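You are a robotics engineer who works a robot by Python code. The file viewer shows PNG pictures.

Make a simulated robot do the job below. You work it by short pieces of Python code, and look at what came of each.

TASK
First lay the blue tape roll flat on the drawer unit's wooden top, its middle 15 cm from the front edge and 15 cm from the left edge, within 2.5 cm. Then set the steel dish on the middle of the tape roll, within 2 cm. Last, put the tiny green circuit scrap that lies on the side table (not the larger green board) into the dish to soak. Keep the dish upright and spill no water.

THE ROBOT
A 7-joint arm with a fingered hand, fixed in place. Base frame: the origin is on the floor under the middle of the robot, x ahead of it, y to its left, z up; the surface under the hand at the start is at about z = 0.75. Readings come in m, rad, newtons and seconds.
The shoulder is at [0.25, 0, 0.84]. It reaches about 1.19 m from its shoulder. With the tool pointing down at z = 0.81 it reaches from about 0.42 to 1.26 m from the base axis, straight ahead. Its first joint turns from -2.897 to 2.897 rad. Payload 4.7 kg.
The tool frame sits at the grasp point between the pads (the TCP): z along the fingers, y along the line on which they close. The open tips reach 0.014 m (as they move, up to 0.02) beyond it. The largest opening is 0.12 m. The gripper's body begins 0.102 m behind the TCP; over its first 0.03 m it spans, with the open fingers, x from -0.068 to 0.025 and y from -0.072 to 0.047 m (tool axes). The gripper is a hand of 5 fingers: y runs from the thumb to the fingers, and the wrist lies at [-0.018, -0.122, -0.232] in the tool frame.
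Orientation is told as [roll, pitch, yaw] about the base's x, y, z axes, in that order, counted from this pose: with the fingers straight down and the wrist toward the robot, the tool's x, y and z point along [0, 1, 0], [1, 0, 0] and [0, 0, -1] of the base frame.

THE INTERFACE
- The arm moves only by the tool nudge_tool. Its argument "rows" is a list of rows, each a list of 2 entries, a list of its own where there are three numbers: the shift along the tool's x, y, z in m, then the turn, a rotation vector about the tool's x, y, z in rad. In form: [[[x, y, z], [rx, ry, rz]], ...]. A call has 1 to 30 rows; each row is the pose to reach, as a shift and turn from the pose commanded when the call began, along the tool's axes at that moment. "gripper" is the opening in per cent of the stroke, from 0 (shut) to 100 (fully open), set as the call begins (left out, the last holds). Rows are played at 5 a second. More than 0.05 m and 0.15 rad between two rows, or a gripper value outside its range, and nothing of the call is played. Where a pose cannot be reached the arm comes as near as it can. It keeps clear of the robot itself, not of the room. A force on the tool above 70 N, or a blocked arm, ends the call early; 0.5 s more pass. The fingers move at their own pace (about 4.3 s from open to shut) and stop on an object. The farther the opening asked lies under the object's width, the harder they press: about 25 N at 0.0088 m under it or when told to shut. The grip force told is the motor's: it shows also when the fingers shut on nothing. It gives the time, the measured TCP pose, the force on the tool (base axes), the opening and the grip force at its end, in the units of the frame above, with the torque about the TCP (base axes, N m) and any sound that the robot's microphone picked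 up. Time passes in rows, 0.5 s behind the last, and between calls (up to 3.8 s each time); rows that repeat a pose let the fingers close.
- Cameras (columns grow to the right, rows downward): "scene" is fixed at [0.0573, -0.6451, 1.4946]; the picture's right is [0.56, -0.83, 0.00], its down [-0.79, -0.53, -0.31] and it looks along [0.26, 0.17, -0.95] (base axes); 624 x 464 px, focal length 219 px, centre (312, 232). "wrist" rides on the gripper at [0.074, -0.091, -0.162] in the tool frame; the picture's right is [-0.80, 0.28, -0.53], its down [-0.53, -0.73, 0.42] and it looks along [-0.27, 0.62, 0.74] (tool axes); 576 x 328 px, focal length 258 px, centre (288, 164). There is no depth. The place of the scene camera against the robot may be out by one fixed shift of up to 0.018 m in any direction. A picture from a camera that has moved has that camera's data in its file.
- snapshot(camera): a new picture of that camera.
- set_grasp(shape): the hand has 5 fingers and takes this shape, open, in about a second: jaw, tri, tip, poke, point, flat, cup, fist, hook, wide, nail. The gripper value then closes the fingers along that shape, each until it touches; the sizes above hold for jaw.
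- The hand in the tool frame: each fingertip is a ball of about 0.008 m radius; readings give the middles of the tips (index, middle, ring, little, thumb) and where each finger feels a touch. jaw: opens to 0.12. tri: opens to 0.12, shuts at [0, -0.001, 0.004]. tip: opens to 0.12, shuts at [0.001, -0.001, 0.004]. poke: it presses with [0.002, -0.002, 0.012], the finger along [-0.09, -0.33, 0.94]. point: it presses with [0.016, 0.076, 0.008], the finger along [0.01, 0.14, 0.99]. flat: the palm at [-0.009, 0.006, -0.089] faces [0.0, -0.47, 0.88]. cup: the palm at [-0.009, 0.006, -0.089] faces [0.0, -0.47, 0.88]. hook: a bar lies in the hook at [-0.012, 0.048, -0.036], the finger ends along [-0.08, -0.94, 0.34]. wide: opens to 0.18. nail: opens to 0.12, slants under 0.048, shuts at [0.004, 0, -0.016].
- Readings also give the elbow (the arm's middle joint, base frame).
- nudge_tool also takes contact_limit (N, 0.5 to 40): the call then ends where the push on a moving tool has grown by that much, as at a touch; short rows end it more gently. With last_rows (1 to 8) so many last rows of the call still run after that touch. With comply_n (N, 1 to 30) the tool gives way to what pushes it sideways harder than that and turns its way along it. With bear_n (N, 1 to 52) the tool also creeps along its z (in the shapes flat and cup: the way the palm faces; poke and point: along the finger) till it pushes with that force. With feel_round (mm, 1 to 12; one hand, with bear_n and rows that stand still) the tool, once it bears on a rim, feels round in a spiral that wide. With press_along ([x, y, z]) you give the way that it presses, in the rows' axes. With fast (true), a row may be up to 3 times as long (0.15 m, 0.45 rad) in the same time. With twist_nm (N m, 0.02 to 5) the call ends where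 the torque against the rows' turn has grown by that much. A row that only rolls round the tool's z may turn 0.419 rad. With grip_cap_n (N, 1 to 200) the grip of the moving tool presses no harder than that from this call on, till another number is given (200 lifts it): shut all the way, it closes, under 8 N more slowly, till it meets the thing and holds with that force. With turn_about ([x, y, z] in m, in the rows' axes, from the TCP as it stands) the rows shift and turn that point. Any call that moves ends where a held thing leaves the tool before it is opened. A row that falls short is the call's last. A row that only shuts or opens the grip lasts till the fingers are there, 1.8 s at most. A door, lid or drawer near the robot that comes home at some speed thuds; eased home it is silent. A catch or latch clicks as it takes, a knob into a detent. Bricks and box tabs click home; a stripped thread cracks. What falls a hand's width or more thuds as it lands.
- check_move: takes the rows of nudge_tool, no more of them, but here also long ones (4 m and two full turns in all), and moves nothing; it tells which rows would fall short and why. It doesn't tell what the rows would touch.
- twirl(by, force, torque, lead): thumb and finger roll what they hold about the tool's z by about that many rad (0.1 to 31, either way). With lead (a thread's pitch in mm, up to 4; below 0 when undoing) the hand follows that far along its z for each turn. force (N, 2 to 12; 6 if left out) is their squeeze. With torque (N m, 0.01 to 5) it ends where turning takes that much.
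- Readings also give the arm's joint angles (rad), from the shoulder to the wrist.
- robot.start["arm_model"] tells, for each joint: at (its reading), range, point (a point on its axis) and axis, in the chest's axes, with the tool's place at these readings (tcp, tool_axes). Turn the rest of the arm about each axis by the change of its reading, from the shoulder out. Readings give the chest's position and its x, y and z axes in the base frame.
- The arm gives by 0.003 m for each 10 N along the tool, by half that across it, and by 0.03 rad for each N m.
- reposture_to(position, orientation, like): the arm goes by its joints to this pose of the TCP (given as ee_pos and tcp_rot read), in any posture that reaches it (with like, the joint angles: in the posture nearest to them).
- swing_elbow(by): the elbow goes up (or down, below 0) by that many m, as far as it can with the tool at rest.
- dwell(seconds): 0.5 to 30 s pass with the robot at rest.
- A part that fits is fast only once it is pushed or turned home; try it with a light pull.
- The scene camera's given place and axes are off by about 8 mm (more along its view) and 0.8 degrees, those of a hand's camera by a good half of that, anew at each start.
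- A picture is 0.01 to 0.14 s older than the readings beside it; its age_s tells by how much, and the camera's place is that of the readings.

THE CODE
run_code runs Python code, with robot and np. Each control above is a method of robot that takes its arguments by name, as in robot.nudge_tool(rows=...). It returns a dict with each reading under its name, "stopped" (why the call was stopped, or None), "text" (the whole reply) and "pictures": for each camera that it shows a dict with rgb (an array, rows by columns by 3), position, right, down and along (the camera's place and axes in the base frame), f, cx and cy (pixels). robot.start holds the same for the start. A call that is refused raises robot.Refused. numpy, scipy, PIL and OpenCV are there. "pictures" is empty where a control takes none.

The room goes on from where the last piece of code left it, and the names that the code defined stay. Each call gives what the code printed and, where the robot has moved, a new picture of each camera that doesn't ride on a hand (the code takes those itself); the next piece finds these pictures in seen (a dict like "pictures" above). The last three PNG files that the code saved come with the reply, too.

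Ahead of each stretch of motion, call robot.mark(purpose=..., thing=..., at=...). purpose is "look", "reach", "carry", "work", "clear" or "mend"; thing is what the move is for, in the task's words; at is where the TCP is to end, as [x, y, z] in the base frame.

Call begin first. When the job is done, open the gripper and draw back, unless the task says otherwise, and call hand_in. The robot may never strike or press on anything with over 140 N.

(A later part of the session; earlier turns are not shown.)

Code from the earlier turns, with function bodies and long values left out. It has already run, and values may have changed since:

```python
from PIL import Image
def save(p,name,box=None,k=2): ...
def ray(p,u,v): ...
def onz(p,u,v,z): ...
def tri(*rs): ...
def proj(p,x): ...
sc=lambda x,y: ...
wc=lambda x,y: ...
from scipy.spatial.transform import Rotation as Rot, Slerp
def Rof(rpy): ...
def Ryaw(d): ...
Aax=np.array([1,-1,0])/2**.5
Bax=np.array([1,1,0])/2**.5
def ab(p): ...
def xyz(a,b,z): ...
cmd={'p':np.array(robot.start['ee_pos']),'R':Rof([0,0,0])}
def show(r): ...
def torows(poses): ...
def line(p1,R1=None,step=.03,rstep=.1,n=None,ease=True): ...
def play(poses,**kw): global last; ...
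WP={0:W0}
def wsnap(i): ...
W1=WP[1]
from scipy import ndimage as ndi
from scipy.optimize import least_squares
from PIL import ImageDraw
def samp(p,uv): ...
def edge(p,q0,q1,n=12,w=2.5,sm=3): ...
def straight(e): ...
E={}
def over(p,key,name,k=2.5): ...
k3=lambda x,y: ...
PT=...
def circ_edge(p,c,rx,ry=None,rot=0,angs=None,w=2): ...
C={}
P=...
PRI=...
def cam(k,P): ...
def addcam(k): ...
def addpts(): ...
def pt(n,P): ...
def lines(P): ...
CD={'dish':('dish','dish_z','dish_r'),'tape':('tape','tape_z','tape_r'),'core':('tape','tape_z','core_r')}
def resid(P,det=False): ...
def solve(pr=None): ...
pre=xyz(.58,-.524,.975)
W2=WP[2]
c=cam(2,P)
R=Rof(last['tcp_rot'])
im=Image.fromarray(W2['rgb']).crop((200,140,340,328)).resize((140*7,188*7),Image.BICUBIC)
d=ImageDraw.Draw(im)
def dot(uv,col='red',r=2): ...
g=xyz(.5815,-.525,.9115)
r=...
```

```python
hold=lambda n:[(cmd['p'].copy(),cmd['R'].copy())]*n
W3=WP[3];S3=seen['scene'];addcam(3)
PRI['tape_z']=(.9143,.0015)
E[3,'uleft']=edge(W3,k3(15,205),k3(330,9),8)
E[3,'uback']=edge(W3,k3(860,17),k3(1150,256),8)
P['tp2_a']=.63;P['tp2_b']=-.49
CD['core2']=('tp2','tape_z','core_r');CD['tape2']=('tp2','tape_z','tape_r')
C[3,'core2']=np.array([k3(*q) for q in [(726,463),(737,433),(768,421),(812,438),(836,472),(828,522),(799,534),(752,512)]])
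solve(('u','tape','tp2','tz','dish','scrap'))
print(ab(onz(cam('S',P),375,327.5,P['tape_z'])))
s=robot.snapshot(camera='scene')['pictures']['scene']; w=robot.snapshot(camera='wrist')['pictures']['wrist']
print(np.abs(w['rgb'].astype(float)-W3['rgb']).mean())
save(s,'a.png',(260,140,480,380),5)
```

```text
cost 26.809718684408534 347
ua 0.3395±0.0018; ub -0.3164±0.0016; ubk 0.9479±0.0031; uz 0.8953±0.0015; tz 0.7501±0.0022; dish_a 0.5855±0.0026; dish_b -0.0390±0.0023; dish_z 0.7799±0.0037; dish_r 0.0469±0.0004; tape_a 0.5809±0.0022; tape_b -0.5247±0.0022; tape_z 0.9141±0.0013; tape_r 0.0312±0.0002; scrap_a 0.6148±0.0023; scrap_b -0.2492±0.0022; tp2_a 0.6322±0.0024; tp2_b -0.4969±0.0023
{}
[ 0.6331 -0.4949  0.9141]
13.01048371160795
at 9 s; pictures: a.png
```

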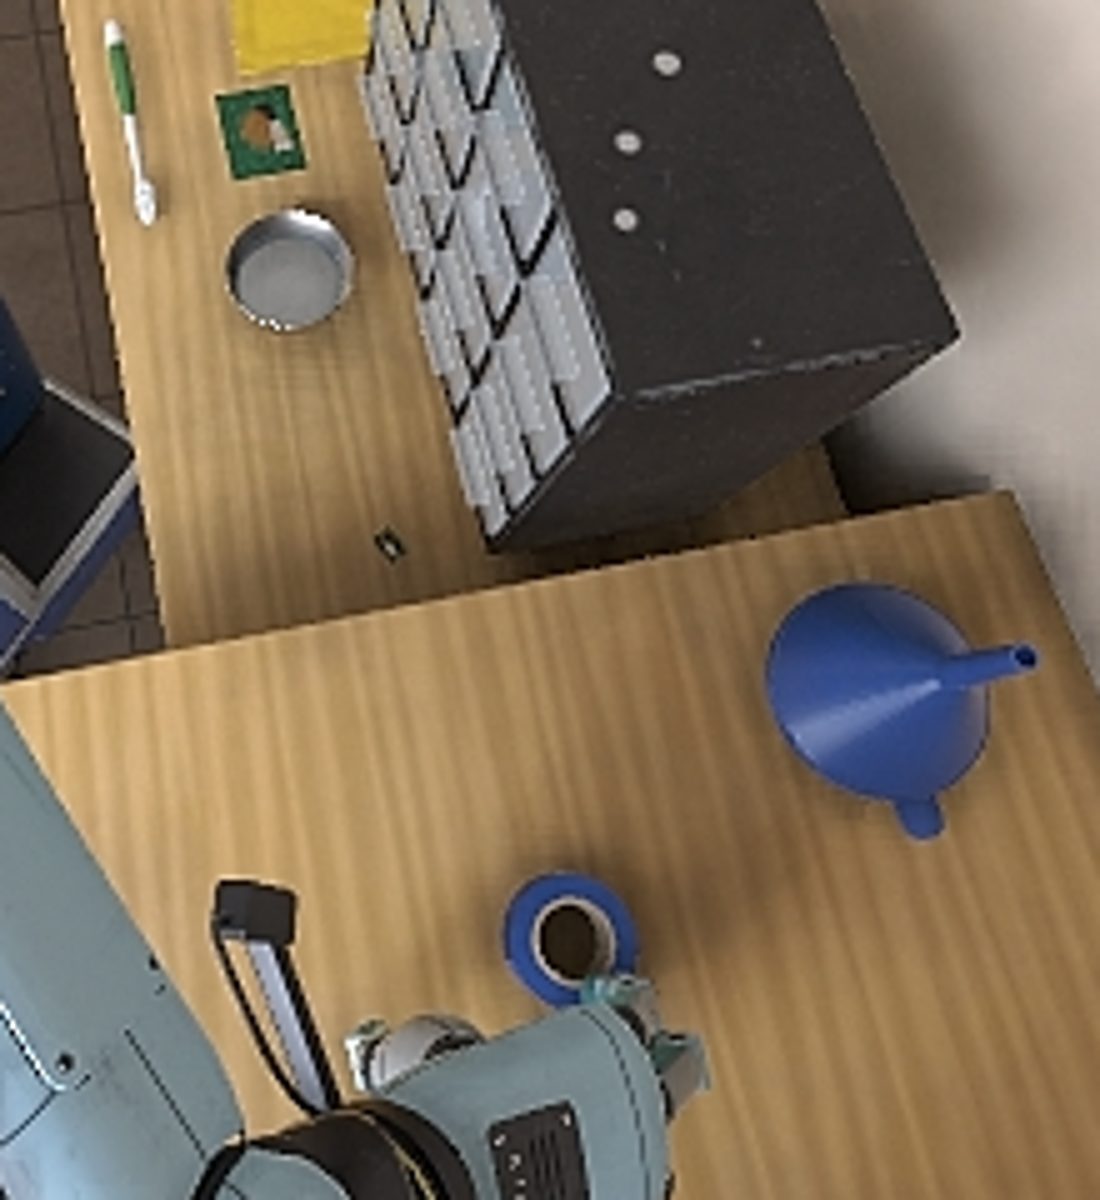

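```python
def path(wps,n,sm=.08,ease=True):
    ps=np.array([cmd['p']]+[w[0] for w in wps]); Rs=Rot.from_matrix([cmd['R']]+[w[1] for w in wps])
    seg=np.linalg.norm(np.diff(ps,axis=0),axis=1)+1e-6; s=np.r_[0,np.cumsum(seg)]/seg.sum()
    N=1001;t=np.linspace(0,1,N); X=np.stack([np.interp(t,s,ps[:,i]) for i in range(3)],1)
    rv=(Rs[0].inv()*Slerp(s,Rs)(np.clip(t,0,s[-1]))).as_rotvec(); X=np.hstack([X,rv])
    Xp=np.vstack([2*X[0]-X[:0:-1],X,2*X[-1]-X[-2::-1]]); X=ndi.gaussian_filter1d(Xp,sm*N,axis=0)[N-1:2*N-1]
    out=[]
    for i in range(1,n+1):
        u=i/n
        if ease: u=u*u*(3-2*u)
        x=np.array([np.interp(u,t,X[:,j]) for j in range(6)]); out.append((x[:3],(Rs[0]*Rot.from_rotvec(x[3:])).as_matrix()))
    return out
def topview(p,a0,b0,z,half=.08,res=.0005):
    n=int(2*half/res); g=(np.arange(n)+.5)*res-half
    X=xyz(a0,b0,z)-g[:,None,None]*Aax-g[None,:,None]*Bax
    r=X-p['position'];zz=r@p['along']
    return samp(p,np.stack([p['cx']+p['f']*(r@p['right'])/zz,p['cy']+p['f']*(r@p['down'])/zz],-1)).astype(np.uint8)
def findtape(p,a0,b0,z=None):
    z=z or P['tape_z']; T=topview(p,a0,b0,z).astype(float); bl=np.clip((T[...,2]-T[...,0])/(T.sum(-1)+10),-.1,.2)*(T[...,2]>1.25*T[...,1])
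    import cv2
    g=(np.arange(131)-65)*.0005; rr=np.hypot(*np.meshgrid(g,g)); K=((rr>.0205)&(rr<.0305))*1.-(rr<.0205)*1.
    m=cv2.filter2D(bl,-1,K,borderType=cv2.BORDER_CONSTANT);i,j=np.unravel_index(m.argmax(),m.shape)
    return np.array([a0+.08-(i+.5)*.0005,b0+.08-(j+.5)*.0005])
print(findtape(cam(3,P),.63,-.5))
Rg=Ryaw(-50)
robot.mark(purpose='mend',thing='blue tape roll',at=list(map(float,xyz(.6325,-.4965,.9125))))
r=play(path([(cmd['p']+[0,0,.02],Rg),(xyz(.632,-.4965,.942),Rg)],6))
save(wsnap(4),'w.png',k=2);addcam(4)
t=findtape(cam(4,P),.63,-.5);print(t)
if np.linalg.norm(t-[.6325,-.4965])<.005:
    g=xyz(t[0],t[1],.9125)
    robot.mark(purpose='reach',thing='blue tape roll',at=list(map(float,g)))
    r=play(line(g,n=4,ease=False),contact_limit=4)
    if not r['stopped']: r=play(hold(1),gripper=35,grip_cap_n=10)
    print(r['text']); save(wsnap(5),'w2.png',k=2);addcam(5)
```

```text
[ 0.6317 -0.4967]
{'stopped': None, 'clock': 10.4, 'ee_pos': [0.0944, -0.7983, 0.9404], 'tcp_rot': [0.0, 0.006, -0.879], 'wrist_force': [-0.1, -0.4, 0.5], 'wrist_torque': [0.04, -0.01, 0.01], 'finger_gap': 0.0891, 'finger_force': 0.0} ab [ 0.6312 -0.4977  0.9404]
[ 0.6317 -0.4967]
{'stopped': None, 'clock': 12.1, 'ee_pos': [0.0963, -0.7968, 0.9105], 'tcp_rot': [0.0, 0.006, -0.879], 'wrist_force': [-0.3, 0.9, 0.7], 'wrist_torque': [-0.01, 0.03, -0.02], 'finger_gap': 0.0891, 'finger_force': 0.1} ab [ 0.6315 -0.4953  0.9105]
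{'stopped': None, 'clock': 13.9, 'ee_pos': [0.0963, -0.7969, 0.9106], 'tcp_rot': [0.0, 0.006, -0.879], 'wrist_force': [-0.2, 0.2, -0.2], 'wrist_torque': [-0.03, 0.03, 0.01], 'finger_gap': 0.0548, 'finger_force': 10.0} ab [ 0.6316 -0.4954  0.9106]
clock: 13.9
ee_pos: [0.0963, -0.7969, 0.9106]
tcp_rot: [0.0, 0.006, -0.879]
wrist_force: [-0.2, 0.2, -0.2]
mean force: [-0.15, 0.01, 0.09]
wrist_torque: [-0.03, 0.03, 0.01]
finger_gap: 0.0548
finger_force: 10.0
shape: tri
fingertips: [[0.0114, 0.0358, 0.0034], [-0.0104, 0.0346, 0.0044], [-0.0293, -0.0079, -0.074], [-0.043, -0.0079, -0.0816], [0.0006, -0.0373, 0.0023]]
touch: [[0.008, 0.0293, 0.0056], [-0.0098, 0.029, 0.0054], -, -, [-0.0006, -0.0296, 0.0026]]
joint angles: [1.902, 0.585, 0.126, 1.089, 0.621, 1.066, -1.255]
elbow: [0.1431, -0.311, 1.2009]
joints allow a turn about the tool's z of: [2.793, -0.873]
chest position: [0.2505, -0.0003, 0.839]
chest axes: [[1.0, 0.0, -0.0001], [0.0, 1.0, 0.0002], [0.0001, -0.0002, 1.0]]
at 14 s; pictures: scene, w.png, w2.png
```

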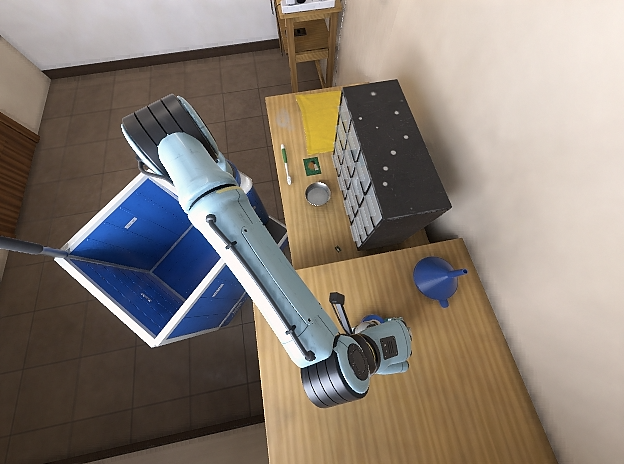

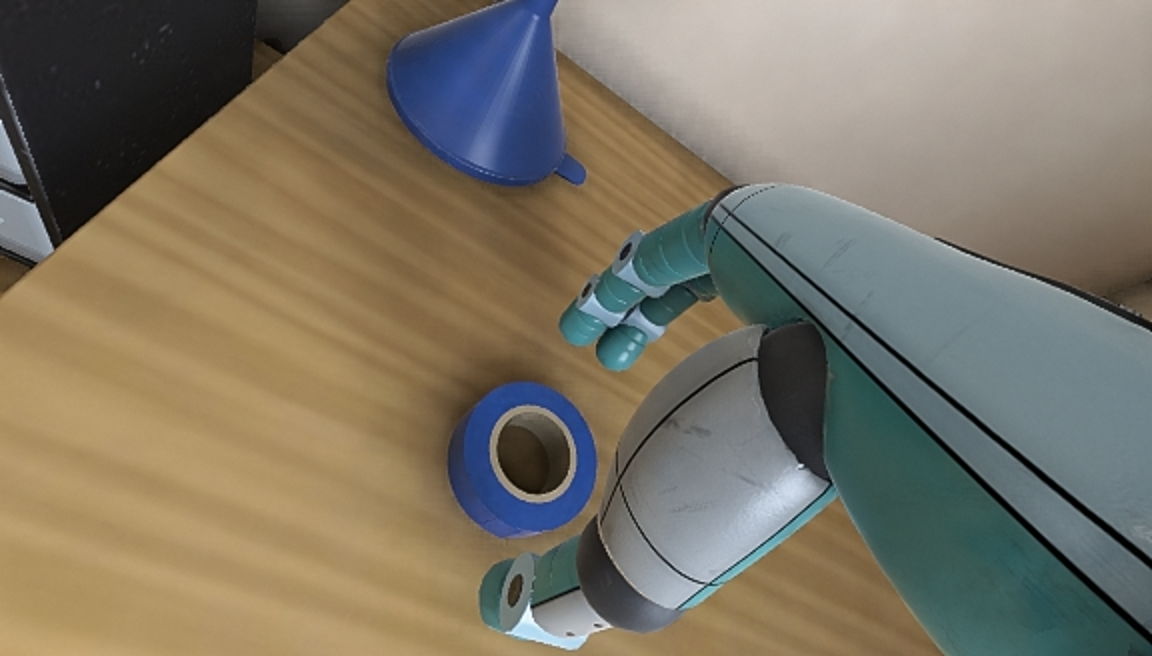

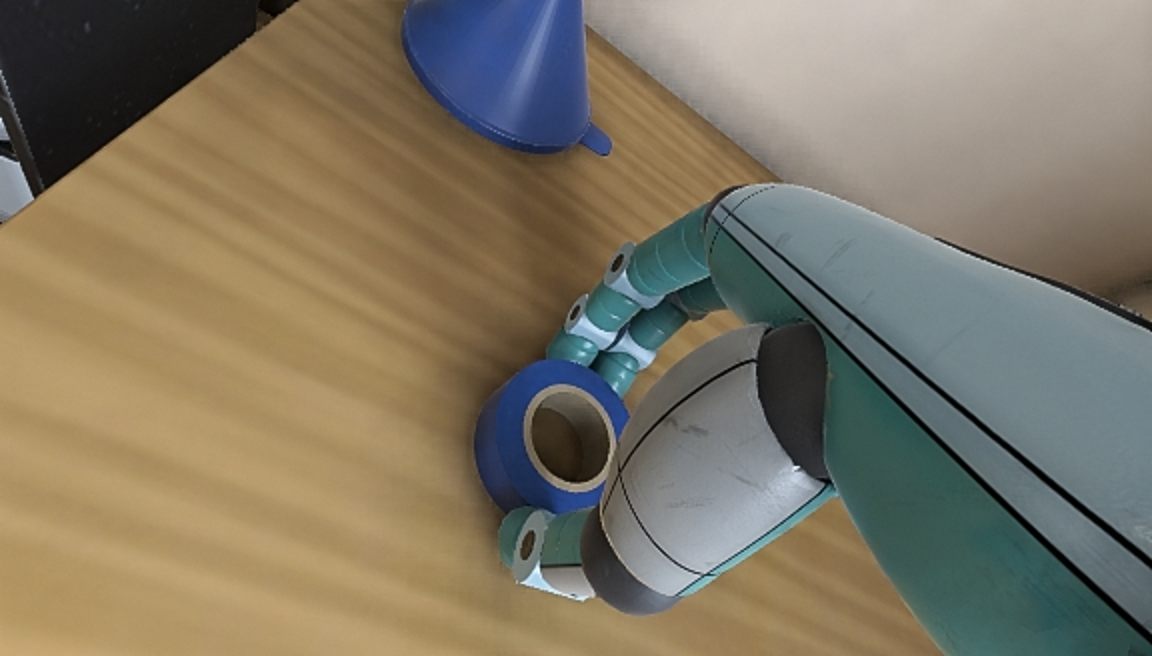

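```python
print(findtape(cam(5,P),.63,-.5))
TA,TB=P['ua']+.15,P['ub']-.15; print(TA,TB)
robot.mark(purpose='carry',thing='blue tape roll',at=list(map(float,xyz(TA,TB,.9105))))
r=play(path([(cmd['p']+[0,0,.033],Rg),(xyz(TA,TB,.945),Rg),(xyz(TA,TB,.92),Rg)],11,sm=.06))
if not r['stopped']:
    r=play(line(xyz(TA,TB,.909),n=4,ease=False),contact_limit=2.5)
print(r['text']); save(wsnap(6),'w.png',k=2);addcam(6); print(findtape(cam(6,P),TA,TB))
```

```text
[ 0.6307 -0.4957]
0.48953116030363153 -0.466442630880909
{'stopped': None, 'clock': 16.6, 'ee_pos': [0.0156, -0.6755, 0.9192], 'tcp_rot': [0.0, 0.005, -0.879], 'wrist_force': [0.2, -0.2, -0.1], 'wrist_torque': [0.0, 0.0, 0.0], 'finger_gap': 0.0539, 'finger_force': 9.8} ab [ 0.4887 -0.4666  0.9192]
{'stopped': None, 'clock': 17.7, 'ee_pos': [0.0142, -0.6752, 0.9112], 'tcp_rot': [0.0, 0.007, -0.878], 'wrist_force': [0.6, -0.4, 2.4], 'wrist_torque': [0.04, 0.04, 0.02], 'finger_gap': 0.0539, 'finger_force': 10.1} ab [ 0.4875 -0.4674  0.9112]
clock: 17.7
ee_pos: [0.0142, -0.6752, 0.9112]
tcp_rot: [0.0, 0.007, -0.878]
wrist_force: [0.6, -0.4, 2.4]
wrist_torque: [0.04, 0.04, 0.02]
finger_gap: 0.0539
finger_force: 10.1
shape: tri
fingertips: [[0.0111, 0.0345, 0.0032], [-0.0104, 0.0346, 0.0044], [-0.0293, -0.0048, -0.0784], [-0.0441, -0.0059, -0.0843], [0.0011, -0.0369, 0.0039]]
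touch: [[0.0083, 0.0296, 0.0041], [-0.0102, 0.0298, 0.0045], -, -, [0.0005, -0.0307, 0.0035]]
joint angles: [2.073, 0.361, 0.216, 1.335, 0.682, 1.075, -1.482]
elbow: [0.1282, -0.2237, 1.2514]
joints allow a turn about the tool's z of: [3.491, -1.396]
chest position: [0.2505, -0.0002, 0.839]
chest axes: [[1.0, 0.0, -0.0001], [0.0, 1.0, 0.0001], [0.0001, -0.0001, 1.0]]
[ 0.4873 -0.4657]
at 18 s; pictures: scene, w.png
```

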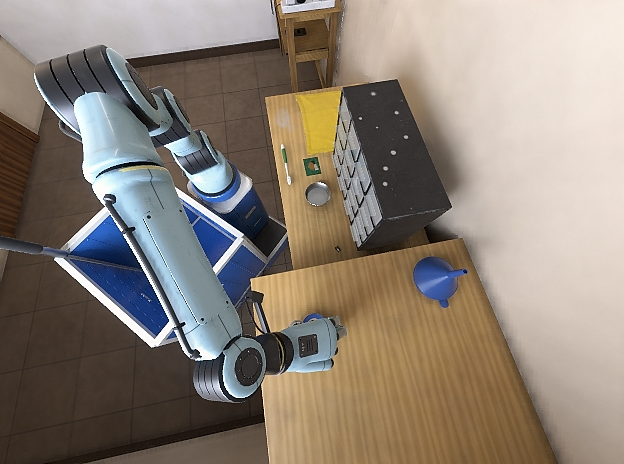

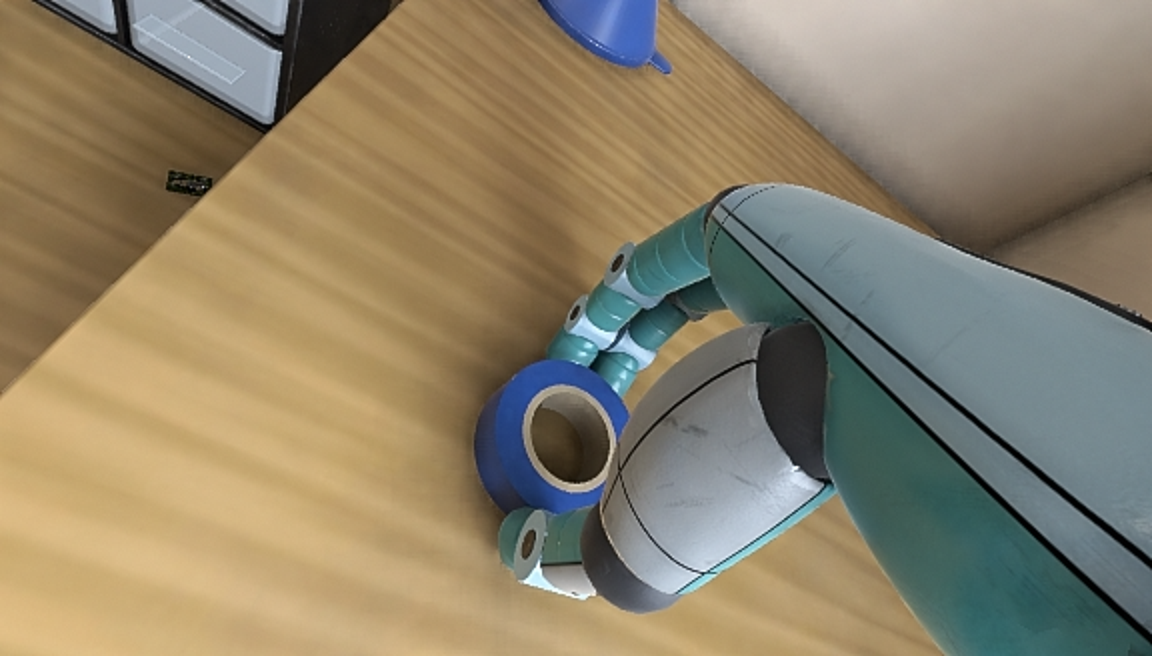

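```python
W6=WP[6];k2=lambda x,y:(x/2,y/2)
E[6,'uleft']=edge(W6,k2(8,388),k2(390,12),10)
E[6,'uback']=edge(W6,k2(685,11),k2(925,223),8)
PT['obR'][6]=k2(272,133); del PT['obR'][6]
PT['scrap'][6]=k2(189.5,183.5)
solve(('u','tape','tp2','tz','dish','scrap','ob','ot','w'))
ims=[topview(cam(k,P),P['scrap_a'],P['scrap_b'],.7516,half=.025,res=.000125) for k in ('S',1,6)]
Image.fromarray(np.clip(np.hstack(ims)*1.6,0,255).astype(np.uint8)).save('a.png')
A=Image.fromarray(W1['rgb']).crop((160,150,250,220)).resize((900,700),Image.BICUBIC);B=Image.fromarray(W6['rgb']).crop((60,0,150,70)).resize((900,700),Image.BICUBIC)
Image.fromarray(np.hstack([A,B])).save('b.png')
ims=[np.hstack([topview(cam(k,P),P['dish_a'],P['dish_b'],z,half=.06,res=.00025) for k in ('S',0,1)]) for z in (.751,.78)]
Image.fromarray(np.vstack(ims)).save('c.png')
```

```text
cost 30.19568616939324 385
ua 0.3397±0.0017; ub -0.3165±0.0016; ubk 0.9489±0.0030; uz 0.8952±0.0014; tz 0.7495±0.0018; dish_a 0.5858±0.0025; dish_b -0.0386±0.0022; dish_z 0.7796±0.0037; dish_r 0.0470±0.0004; tape_a 0.5814±0.0021; tape_b -0.5247±0.0021; tape_z 0.9142±0.0013; tape_r 0.0312±0.0002; w0 0.0022±0.0019; w1 0.0011±0.0019; w2 -0.0013±0.0018; w3 0.0128±0.0022; w4 0.0018±0.0024; w5 -0.0020±0.0029; wf 0.0005±0.0030; obL_a 0.6828±0.0028; obL_b 0.1302±0.0027; obR_a 0.6842±0.0024; obR_b -0.2681±0.0023; otL_a 0.6824±0.0027; otL_b 0.1281±0.0028; otLB_a 0.8391±0.0031; otLB_b 0.1285±0.0032; otRB_a 0.8385±0.0028; otRB_b -0.2690±0.0027; scrap_a 0.6156±0.0022; scrap_b -0.2492±0.0021; tp2_a 0.6326±0.0023; tp2_b -0.4967±0.0022
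{}
at 18 s; pictures: a.png, b.png, c.png
```

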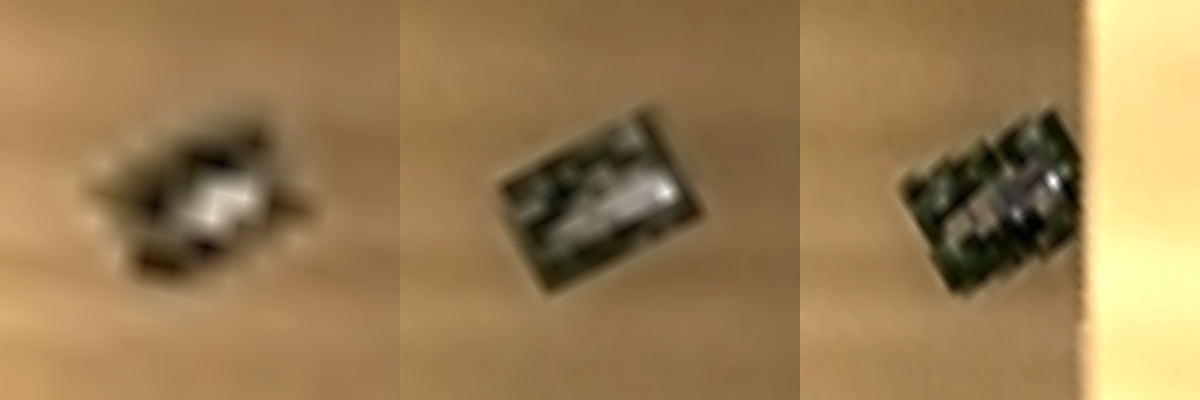

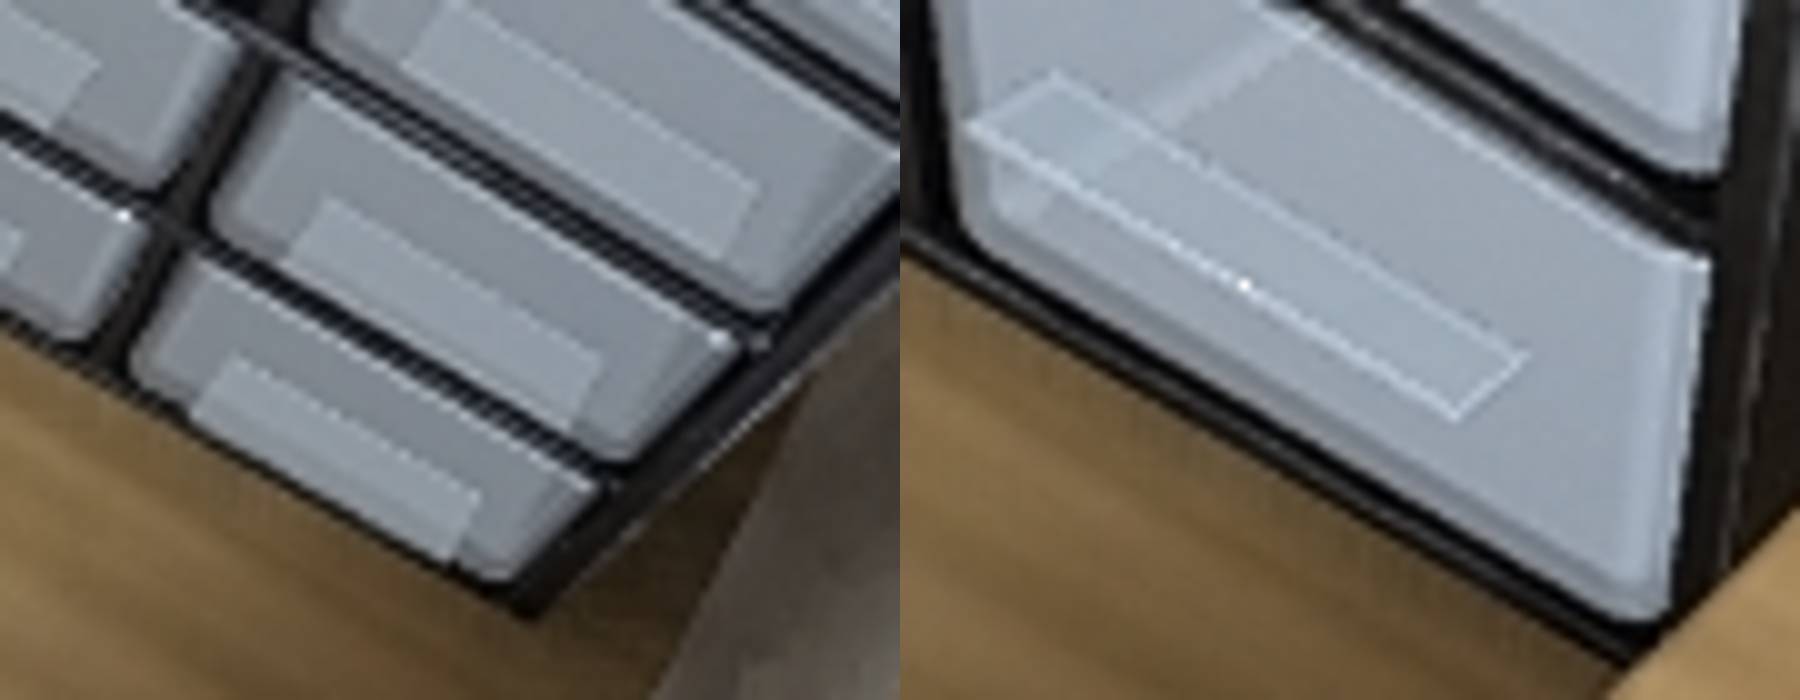

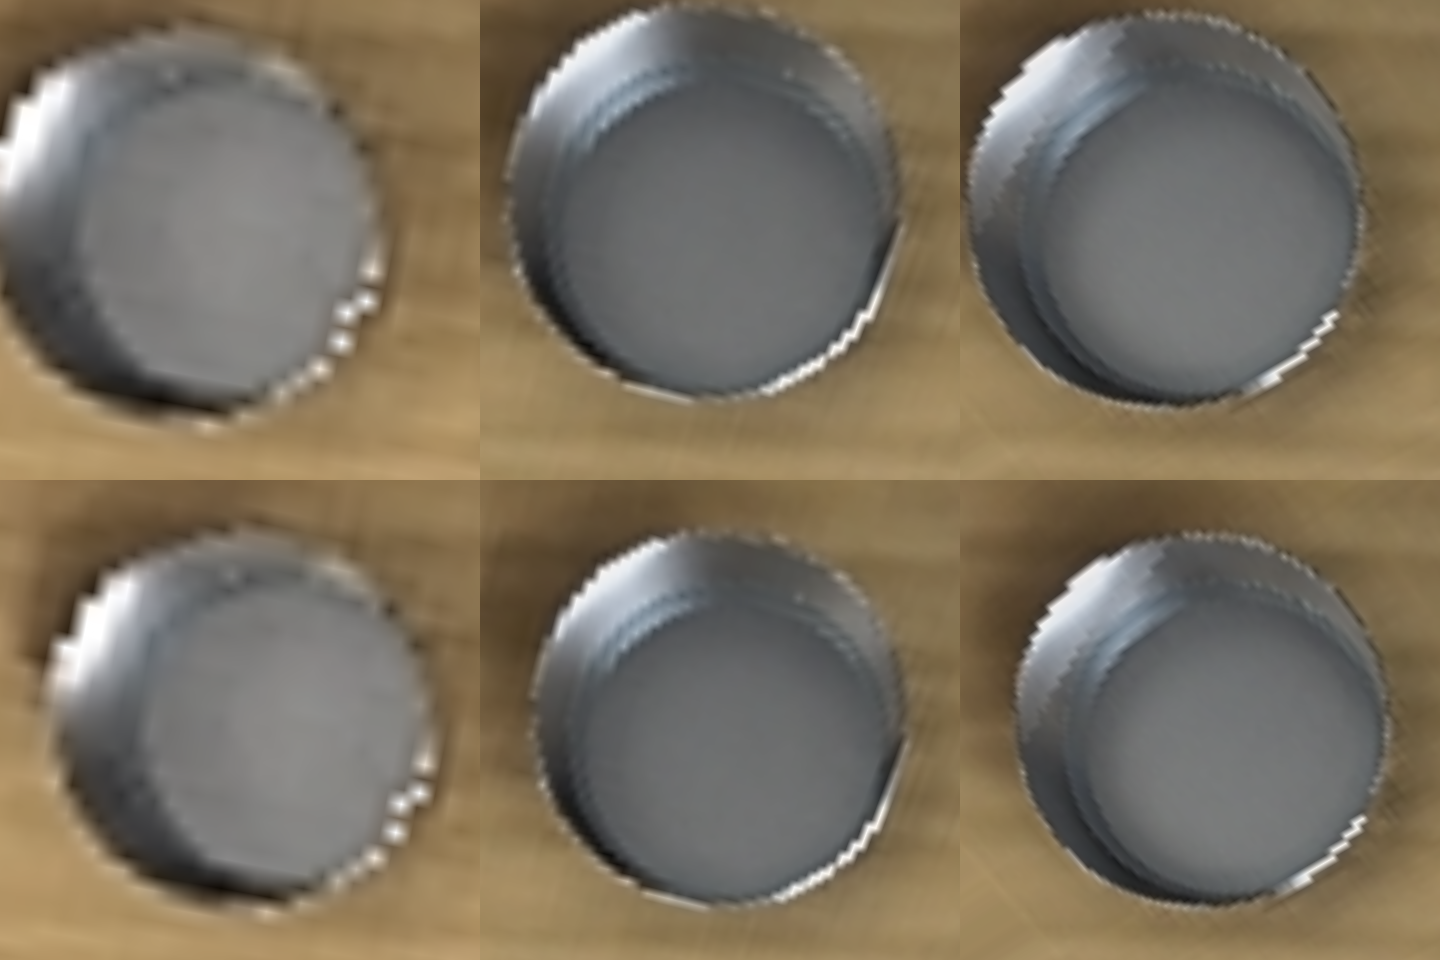

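```python
for a,b in [((455,562),(557,420)),((190,413),(65,128)),((482,495),(630,355)),((238,357),(155,72))]:
    x,e=tri(ray(cam(1,P),160+a[0]/10,150+a[1]/10),ray(cam(6,P),60+b[0]/10,b[1]/10));print(ab(x),e)
c=cam(1,P)
print('table right edge',[ab(onz(c,*k3(*q),.75)) for q in [(512,982),(620,775),(700,615)]])
am=robot.start['arm_model']; CH=np.array(robot.start['chest position'])
def fk(q):
    R=np.eye(3);t=np.zeros(3);pts=[];ax=[]
    for i in range(7):
        p=R@am['point'][i]+t;a=R@am['axis'][i];pts.append(p+CH);ax.append(a)
        Q=Rot.from_rotvec(a*(q[i]-am['at'][i])).as_matrix();R=Q@R;t=Q@(t-p)+p
    return R@am['tcp']+t+CH,R@np.array(am['tool_axes']).T,np.array(pts),np.array(ax)
p,R,pts,ax=fk(last['joint angles']);print(p,[R.T@(x-p) for x in pts[4:]],[R.T@x for x in ax[4:]])
for yaw in (-45,-60,-75,-90,-15,0):
    Rd=Ryaw(yaw)
    ps=path([(cmd['p']+[0,0,.06],Rg),(xyz(.53,-.2,.97),Rd),(xyz(.575,-.039,.87),Rd),(xyz(.585,-.039,.77),Rd)],25)
    print(yaw,robot.check_move(rows=torows(ps))['text'])
```

```text
[ 0.6657 -0.2443  0.7956] [0.0006, 0.0006]
[ 0.6669 -0.1881  0.7938] [0.0002, 0.0002]
[ 0.6817 -0.2429  0.7946] [0.0003, 0.0003]
[ 0.6803 -0.1894  0.796 ] [0.0004, 0.0004]
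table right edge [array([ 0.4738, -0.2997,  0.75  ]), array([ 0.5945, -0.3015,  0.75  ]), array([ 0.7205, -0.301 ,  0.75  ])]
[ 0.0157 -0.6747  0.9106] [array([ 0.2398, -0.2249, -0.3302]), array([-0.0178, -0.1225, -0.2323]), array([-0.0179, -0.0804, -0.1764])] [array([-0.8761,  0.3486,  0.3331]), array([ 0.0886,  0.7955, -0.5994]), array([-0.0001,  0.6018,  0.7987])]
-45 every row is in reach
fingertips at the last pose, as now bent (base frame): [[0.418, -0.458, 0.765], [0.403, -0.473, 0.764], [0.361, -0.459, 0.848], [0.35, -0.468, 0.854], [0.36, -0.414, 0.766]]
-60 every row is in reach
fingertips at the last pose, as now bent (base frame): [[0.412, -0.466, 0.765], [0.394, -0.476, 0.764], [0.357, -0.452, 0.848], [0.345, -0.458, 0.854], [0.368, -0.408, 0.766]]
-75 every row is in reach
fingertips at the last pose, as now bent (base frame): [[0.405, -0.472, 0.765], [0.385, -0.477, 0.765], [0.355, -0.444, 0.848], [0.342, -0.447, 0.854], [0.377, -0.405, 0.766]]
-90 every row is in reach
fingertips at the last pose, as now bent (base frame): [[0.396, -0.476, 0.765], [0.375, -0.476, 0.765], [0.356, -0.436, 0.848], [0.342, -0.435, 0.854], [0.386, -0.404, 0.766]]
-15 every row is in reach
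fingertips at the last pose, as now bent (base frame): [[0.422, -0.439, 0.766], [0.416, -0.46, 0.764], [0.373, -0.469, 0.848], [0.368, -0.482, 0.854], [0.35, -0.43, 0.766]]
0 every row is in reach
fingertips at the last pose, as now bent (base frame): [[0.42, -0.43, 0.766], [0.42, -0.451, 0.765], [0.381, -0.471, 0.848], [0.38, -0.485, 0.853], [0.348, -0.44, 0.766]]
at 18 s; pictures: scene
```

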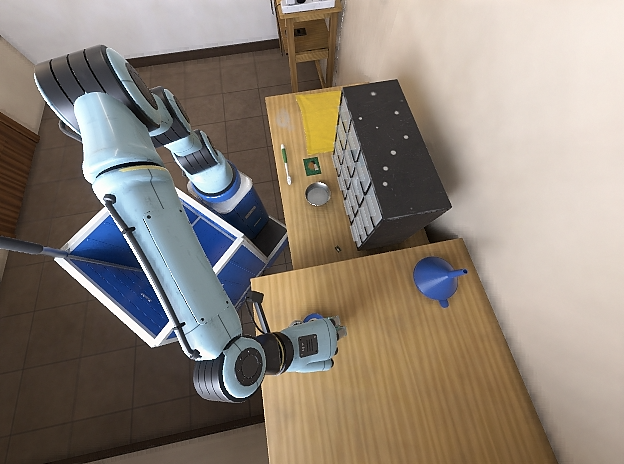

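```python
def ik(p,R,q0):
    q0=np.array(q0)
    f=lambda q:(lambda o:np.r_[(o[0]-p)*10,Rot.from_matrix(o[1]@R.T).as_rotvec()*3,(q-q0)*.02])(fk(q))
    rg=np.array(am['range']);return least_squares(f,q0,bounds=(rg[:,0],rg[:,1])).x
Rd=Ryaw(-105)
ps=path([(cmd['p']+[0,0,.07],Rg),(xyz(.51,-.33,1.0),Ryaw(-80)),(xyz(.55,-.16,.975),Rd),(xyz(.585,-.039,.89),Rd),(xyz(.585,-.039,.825),Rd)],22,sm=.045)
print(robot.check_move(rows=torows(ps+[(xyz(.585,-.039,.772),Rd)]))['text'])
q=last['joint angles']
for p,R in ps+[(xyz(.585,-.039,.772),Rd)]:
    q=ik(p,R,q);print(ab(p),np.round(q,2),fk(q)[2][3])
for z in (.95,.9,.85,.8,.76):
    q=ik(xyz(.6156,-.249,z),Ryaw(-106),q);print(z,np.round(q,2))
```

```text
every row is in reach
fingertips at the last pose, as now bent (base frame): [[0.387, -0.477, 0.768], [0.367, -0.472, 0.767], [0.358, -0.429, 0.85], [0.345, -0.424, 0.856], [0.396, -0.405, 0.768]]
[ 0.4895 -0.4664  0.9126] [ 2.07  0.36  0.21  1.33  0.69  1.08 -1.49] [ 0.1274 -0.2238  1.248 ]
[ 0.4896 -0.4663  0.9229] [ 2.07  0.36  0.21  1.32  0.68  1.1  -1.47] [ 0.1285 -0.2219  1.2498]
[ 0.4897 -0.4656  0.9388] [ 2.07  0.36  0.19  1.31  0.67  1.12 -1.45] [ 0.1303 -0.2188  1.2528]
[ 0.4902 -0.4623  0.9579] [ 2.07  0.35  0.18  1.3   0.66  1.14 -1.41] [ 0.1343 -0.2129  1.2577]
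[ 0.4919 -0.4507  0.9746] [ 2.06  0.31  0.17  1.32  0.65  1.12 -1.36] [ 0.1443 -0.1991  1.2673]
[ 0.4955 -0.4264  0.9843] [ 2.04  0.23  0.18  1.4   0.63  1.04 -1.26] [ 0.1634 -0.1729  1.2822]
[ 0.5004 -0.3938  0.9901] [ 2.    0.13  0.2   1.51  0.6   0.93 -1.12] [ 0.1872 -0.1385  1.2973]
[ 0.506  -0.3578  0.9951] [ 1.95  0.04  0.21  1.62  0.53  0.82 -0.93] [ 0.2104 -0.1014  1.3091]
[ 0.5129 -0.3199  0.9966] [ 1.88 -0.05  0.21  1.71  0.42  0.72 -0.71] [ 0.2295 -0.0654  1.3166]
[ 0.5216 -0.2809  0.9927] [ 1.8  -0.12  0.21  1.8   0.28  0.64 -0.45] [ 0.2427 -0.0332  1.3201]
[ 0.5308 -0.2414  0.987 ] [ 1.71 -0.19  0.22  1.87  0.09  0.59 -0.14] [ 0.2499 -0.0043  1.321 ]
[ 0.5401 -0.202   0.9809] [ 1.6  -0.25  0.24  1.93 -0.14  0.59  0.22] [0.251  0.02   1.3198]
[ 0.5493 -0.1646  0.9716] [ 1.49 -0.3   0.26  1.97 -0.33  0.61  0.53] [0.2475 0.0363 1.3174]
[ 0.5582 -0.1317  0.9545] [ 1.39 -0.33  0.3   2.   -0.45  0.62  0.73] [0.2427 0.0438 1.3149]
[ 0.5667 -0.1021  0.9343] [ 1.31 -0.35  0.33  2.03 -0.54  0.62  0.88] [0.2385 0.0456 1.3125]
[ 0.5745 -0.0753  0.915 ] [ 1.24 -0.37  0.37  2.06 -0.62  0.62  1.02] [0.2353 0.0439 1.3103]
[ 0.5805 -0.0545  0.8957] [ 1.18 -0.38  0.41  2.07 -0.68  0.62  1.14] [0.2343 0.0389 1.3081]
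[ 0.5837 -0.0436  0.875 ] [ 1.14 -0.38  0.45  2.08 -0.74  0.6   1.23] [0.2364 0.0312 1.3059]
[ 0.5847 -0.0401  0.855 ] [ 1.13 -0.39  0.49  2.09 -0.79  0.58  1.29] [0.24   0.0226 1.3034]
[ 0.5849 -0.0392  0.8389] [ 1.13 -0.39  0.52  2.09 -0.83  0.55  1.35] [0.2434 0.0152 1.301 ]
[ 0.585  -0.039   0.8286] [ 1.13 -0.39  0.54  2.09 -0.86  0.54  1.38] [0.2457 0.0103 1.2992]
[ 0.585 -0.039  0.825] [ 1.13 -0.39  0.55  2.09 -0.87  0.53  1.39] [0.2465 0.0086 1.2985]
[ 0.585 -0.039  0.772] [ 1.13 -0.4   0.71  2.06 -1.03  0.47  1.57] [ 0.2583 -0.0166  1.2827]
0.95 [ 1.52 -0.15  0.42  1.68 -0.35  0.6   0.56]
0.9 [ 1.52 -0.14  0.48  1.71 -0.42  0.5   0.64]
0.85 [ 1.52 -0.14  0.56  1.73 -0.51  0.41  0.74]
0.8 [ 1.52 -0.14  0.67  1.72 -0.63  0.34  0.87]
0.76 [ 1.52 -0.16  0.8   1.67 -0.75  0.29  1.  ]
at 18 s; pictures: scene
```

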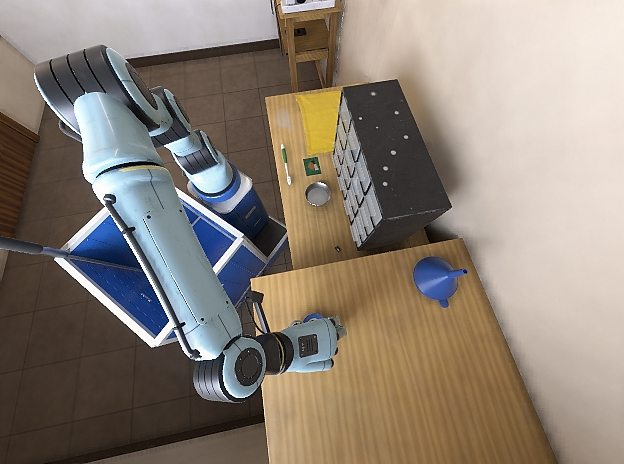

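```python
robot.mark(purpose='clear',thing='blue tape roll',at=list(map(float,cmd['p'])))
r=play(hold(1),gripper=66)
ps=path([(cmd['p']+[0,0,.07],Rg),(xyz(.51,-.33,.99),Ryaw(-80)),(xyz(.55,-.16,.965),Rd),(xyz(.583,-.039,.89),Rd),(xyz(.584,-.039,.82),Rd)],24,sm=.045)
robot.mark(purpose='reach',thing='steel dish',at=list(map(float,xyz(.585,-.039,.772))))
r=play(ps,gripper=100);print(r['text'])
save(wsnap(7),'w.png',k=3);addcam(7)
Image.fromarray(topview(cam(7,P),P['dish_a'],P['dish_b'],.78,half=.06,res=.0002)).save('a.png')
s=robot.snapshot(camera='scene')['pictures']['scene']; print(findtape(dict(cam('S',P),rgb=s['rgb']),TA,TB))
```

```text
{'stopped': None, 'clock': 19.5, 'ee_pos': [0.0147, -0.674, 0.9096], 'tcp_rot': [0.0, 0.003, -0.88], 'wrist_force': [-0.3, 0.9, 0.5], 'wrist_torque': [-0.04, 0.01, 0.0], 'finger_gap': 0.0802, 'finger_force': 0.0} ab [ 0.487  -0.4662  0.9096]
{'stopped': None, 'clock': 24.7, 'ee_pos': [0.3842, -0.4404, 0.8191], 'tcp_rot': [-0.005, 0.005, -1.835], 'wrist_force': [-0.3, -0.2, -0.6], 'wrist_torque': [0.01, -0.01, -0.01], 'finger_gap': 0.1147, 'finger_force': 0.1} ab [ 0.5831 -0.0397  0.8191]
clock: 24.7
ee_pos: [0.3842, -0.4404, 0.8191]
tcp_rot: [-0.005, 0.005, -1.835]
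wrist_force: [-0.3, -0.2, -0.6]
wrist_torque: [0.01, -0.01, -0.01]
finger_gap: 0.1147
finger_force: 0.1
shape: tri
fingertips: [[0.0095, 0.0657, 0.0049], [-0.01, 0.0686, 0.0047], [-0.0304, -0.0086, -0.0658], [-0.044, -0.0102, -0.0746], [0.0006, -0.0686, 0.0024]]
joint angles: [1.131, -0.342, 0.499, 2.126, -0.897, 0.52, 1.424]
elbow: [0.2489, 0.0007, 1.3062]
joints allow a turn about the tool's z of: [2.269, -0.349]
chest position: [0.2506, -0.0002, 0.839]
chest axes: [[1.0, 0.0, -0.0001], [0.0, 1.0, 0.0001], [0.0001, -0.0001, 1.0]]
[ 0.4883 -0.4662]
at 25 s; pictures: scene, w.png, a.png
```

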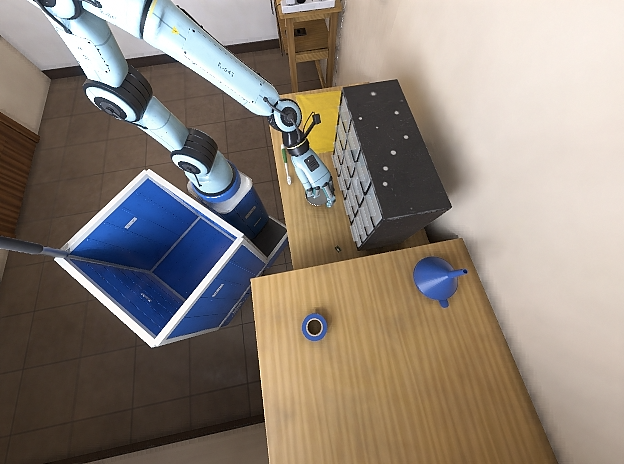

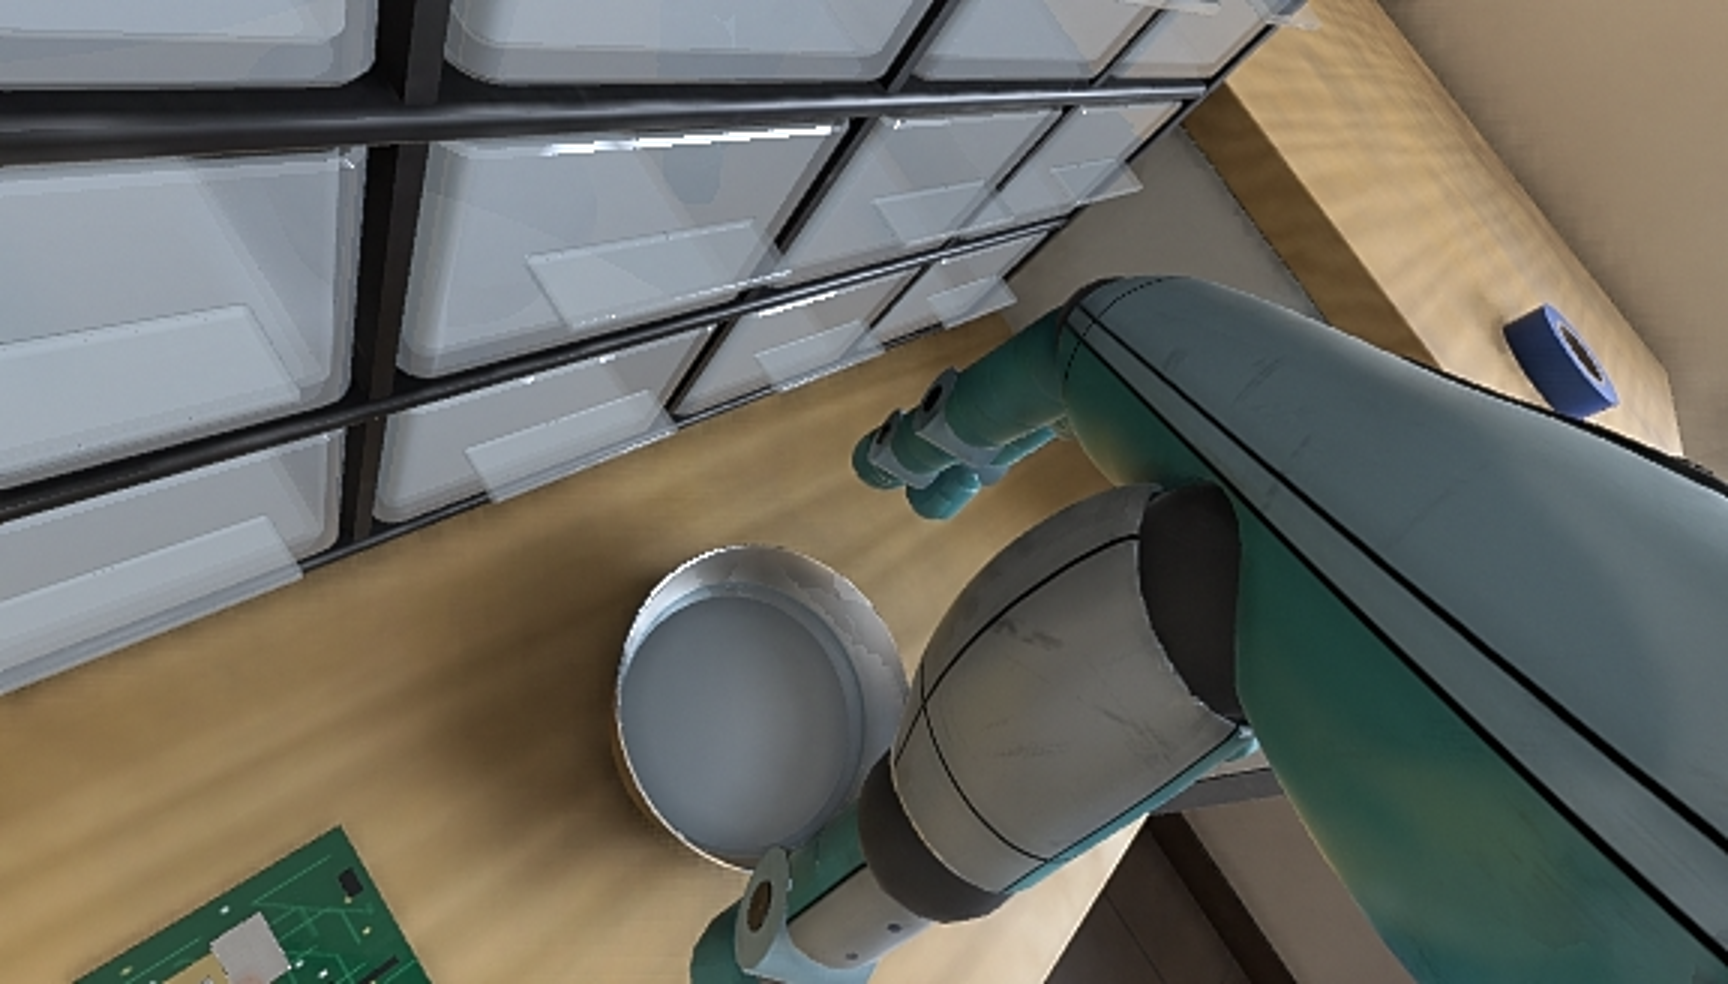

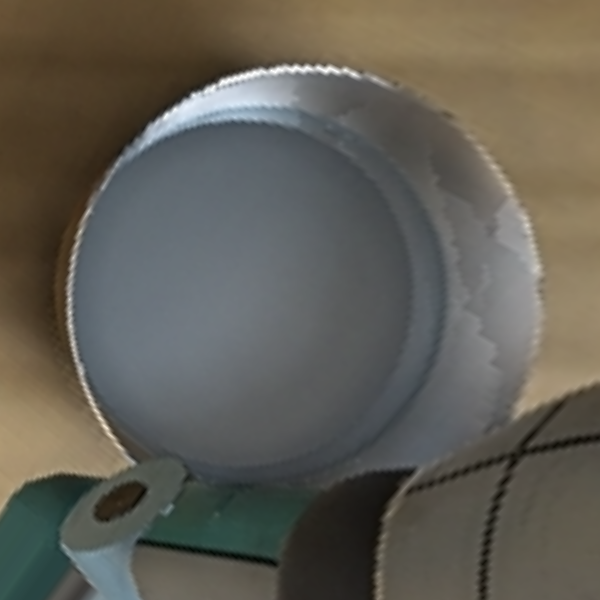

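```python
W7=WP[7];S7=seen['scene']
PT['b3'][7]=k3(340,826)
C[7,'dish']=np.array([k3(*q) for q in [(617,705),(632,630),(672,573),(745,546),(820,566),(880,622),(906,680),(630,770),(665,824),(720,861)]])
solve(('u','tz','dish','scrap'))
g=xyz(P['dish_a'],P['dish_b'],.7725)
robot.mark(purpose='reach',thing='steel dish',at=list(map(float,g)))
r=play(line(g,n=6,ease=False),contact_limit=2.5)
save(wsnap(8),'w.png',k=2);addcam(8)
Image.fromarray(topview(cam(8,P),P['dish_a'],P['dish_b'],.78,half=.08,res=.00025)).save('a.png');print(r['text'])
```

```text
cost 32.901378477528496 403
ua 0.3396±0.0012; ub -0.3164±0.0012; ubk 0.9489±0.0015; uz 0.8953±0.0014; tz 0.7492±0.0017; dish_a 0.5854±0.0008; dish_b -0.0388±0.0009; dish_z 0.7805±0.0017; dish_r 0.0467±0.0002; scrap_a 0.6156±0.0010; scrap_b -0.2489±0.0009
{}
{'stopped': None, 'clock': 27.2, 'ee_pos': [0.3852, -0.4413, 0.7718], 'tcp_rot': [-0.005, 0.005, -1.835], 'wrist_force': [-0.3, -0.2, 0.5], 'wrist_torque': [0.02, 0.01, 0.01], 'finger_gap': 0.1147, 'finger_force': 0.1} ab [ 0.5844 -0.0397  0.7718]
clock: 27.2
ee_pos: [0.3852, -0.4413, 0.7718]
tcp_rot: [-0.005, 0.005, -1.835]
wrist_force: [-0.3, -0.2, 0.5]
wrist_torque: [0.02, 0.01, 0.01]
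finger_gap: 0.1147
finger_force: 0.1
shape: tri
fingertips: [[0.0095, 0.0657, 0.0049], [-0.01, 0.0686, 0.0047], [-0.0304, -0.0086, -0.0658], [-0.044, -0.0102, -0.0746], [0.0006, -0.0686, 0.0024]]
joint angles: [1.131, -0.354, 0.641, 2.098, -1.054, 0.463, 1.602]
elbow: [0.2596, -0.024, 1.2923]
joints allow a turn about the tool's z of: [2.269, -0.349]
chest position: [0.2506, -0.0002, 0.839]
chest axes: [[1.0, 0.0, -0.0001], [0.0, 1.0, 0.0], [0.0001, 0.0, 1.0]]
at 27 s; pictures: scene, w.png, a.png
```

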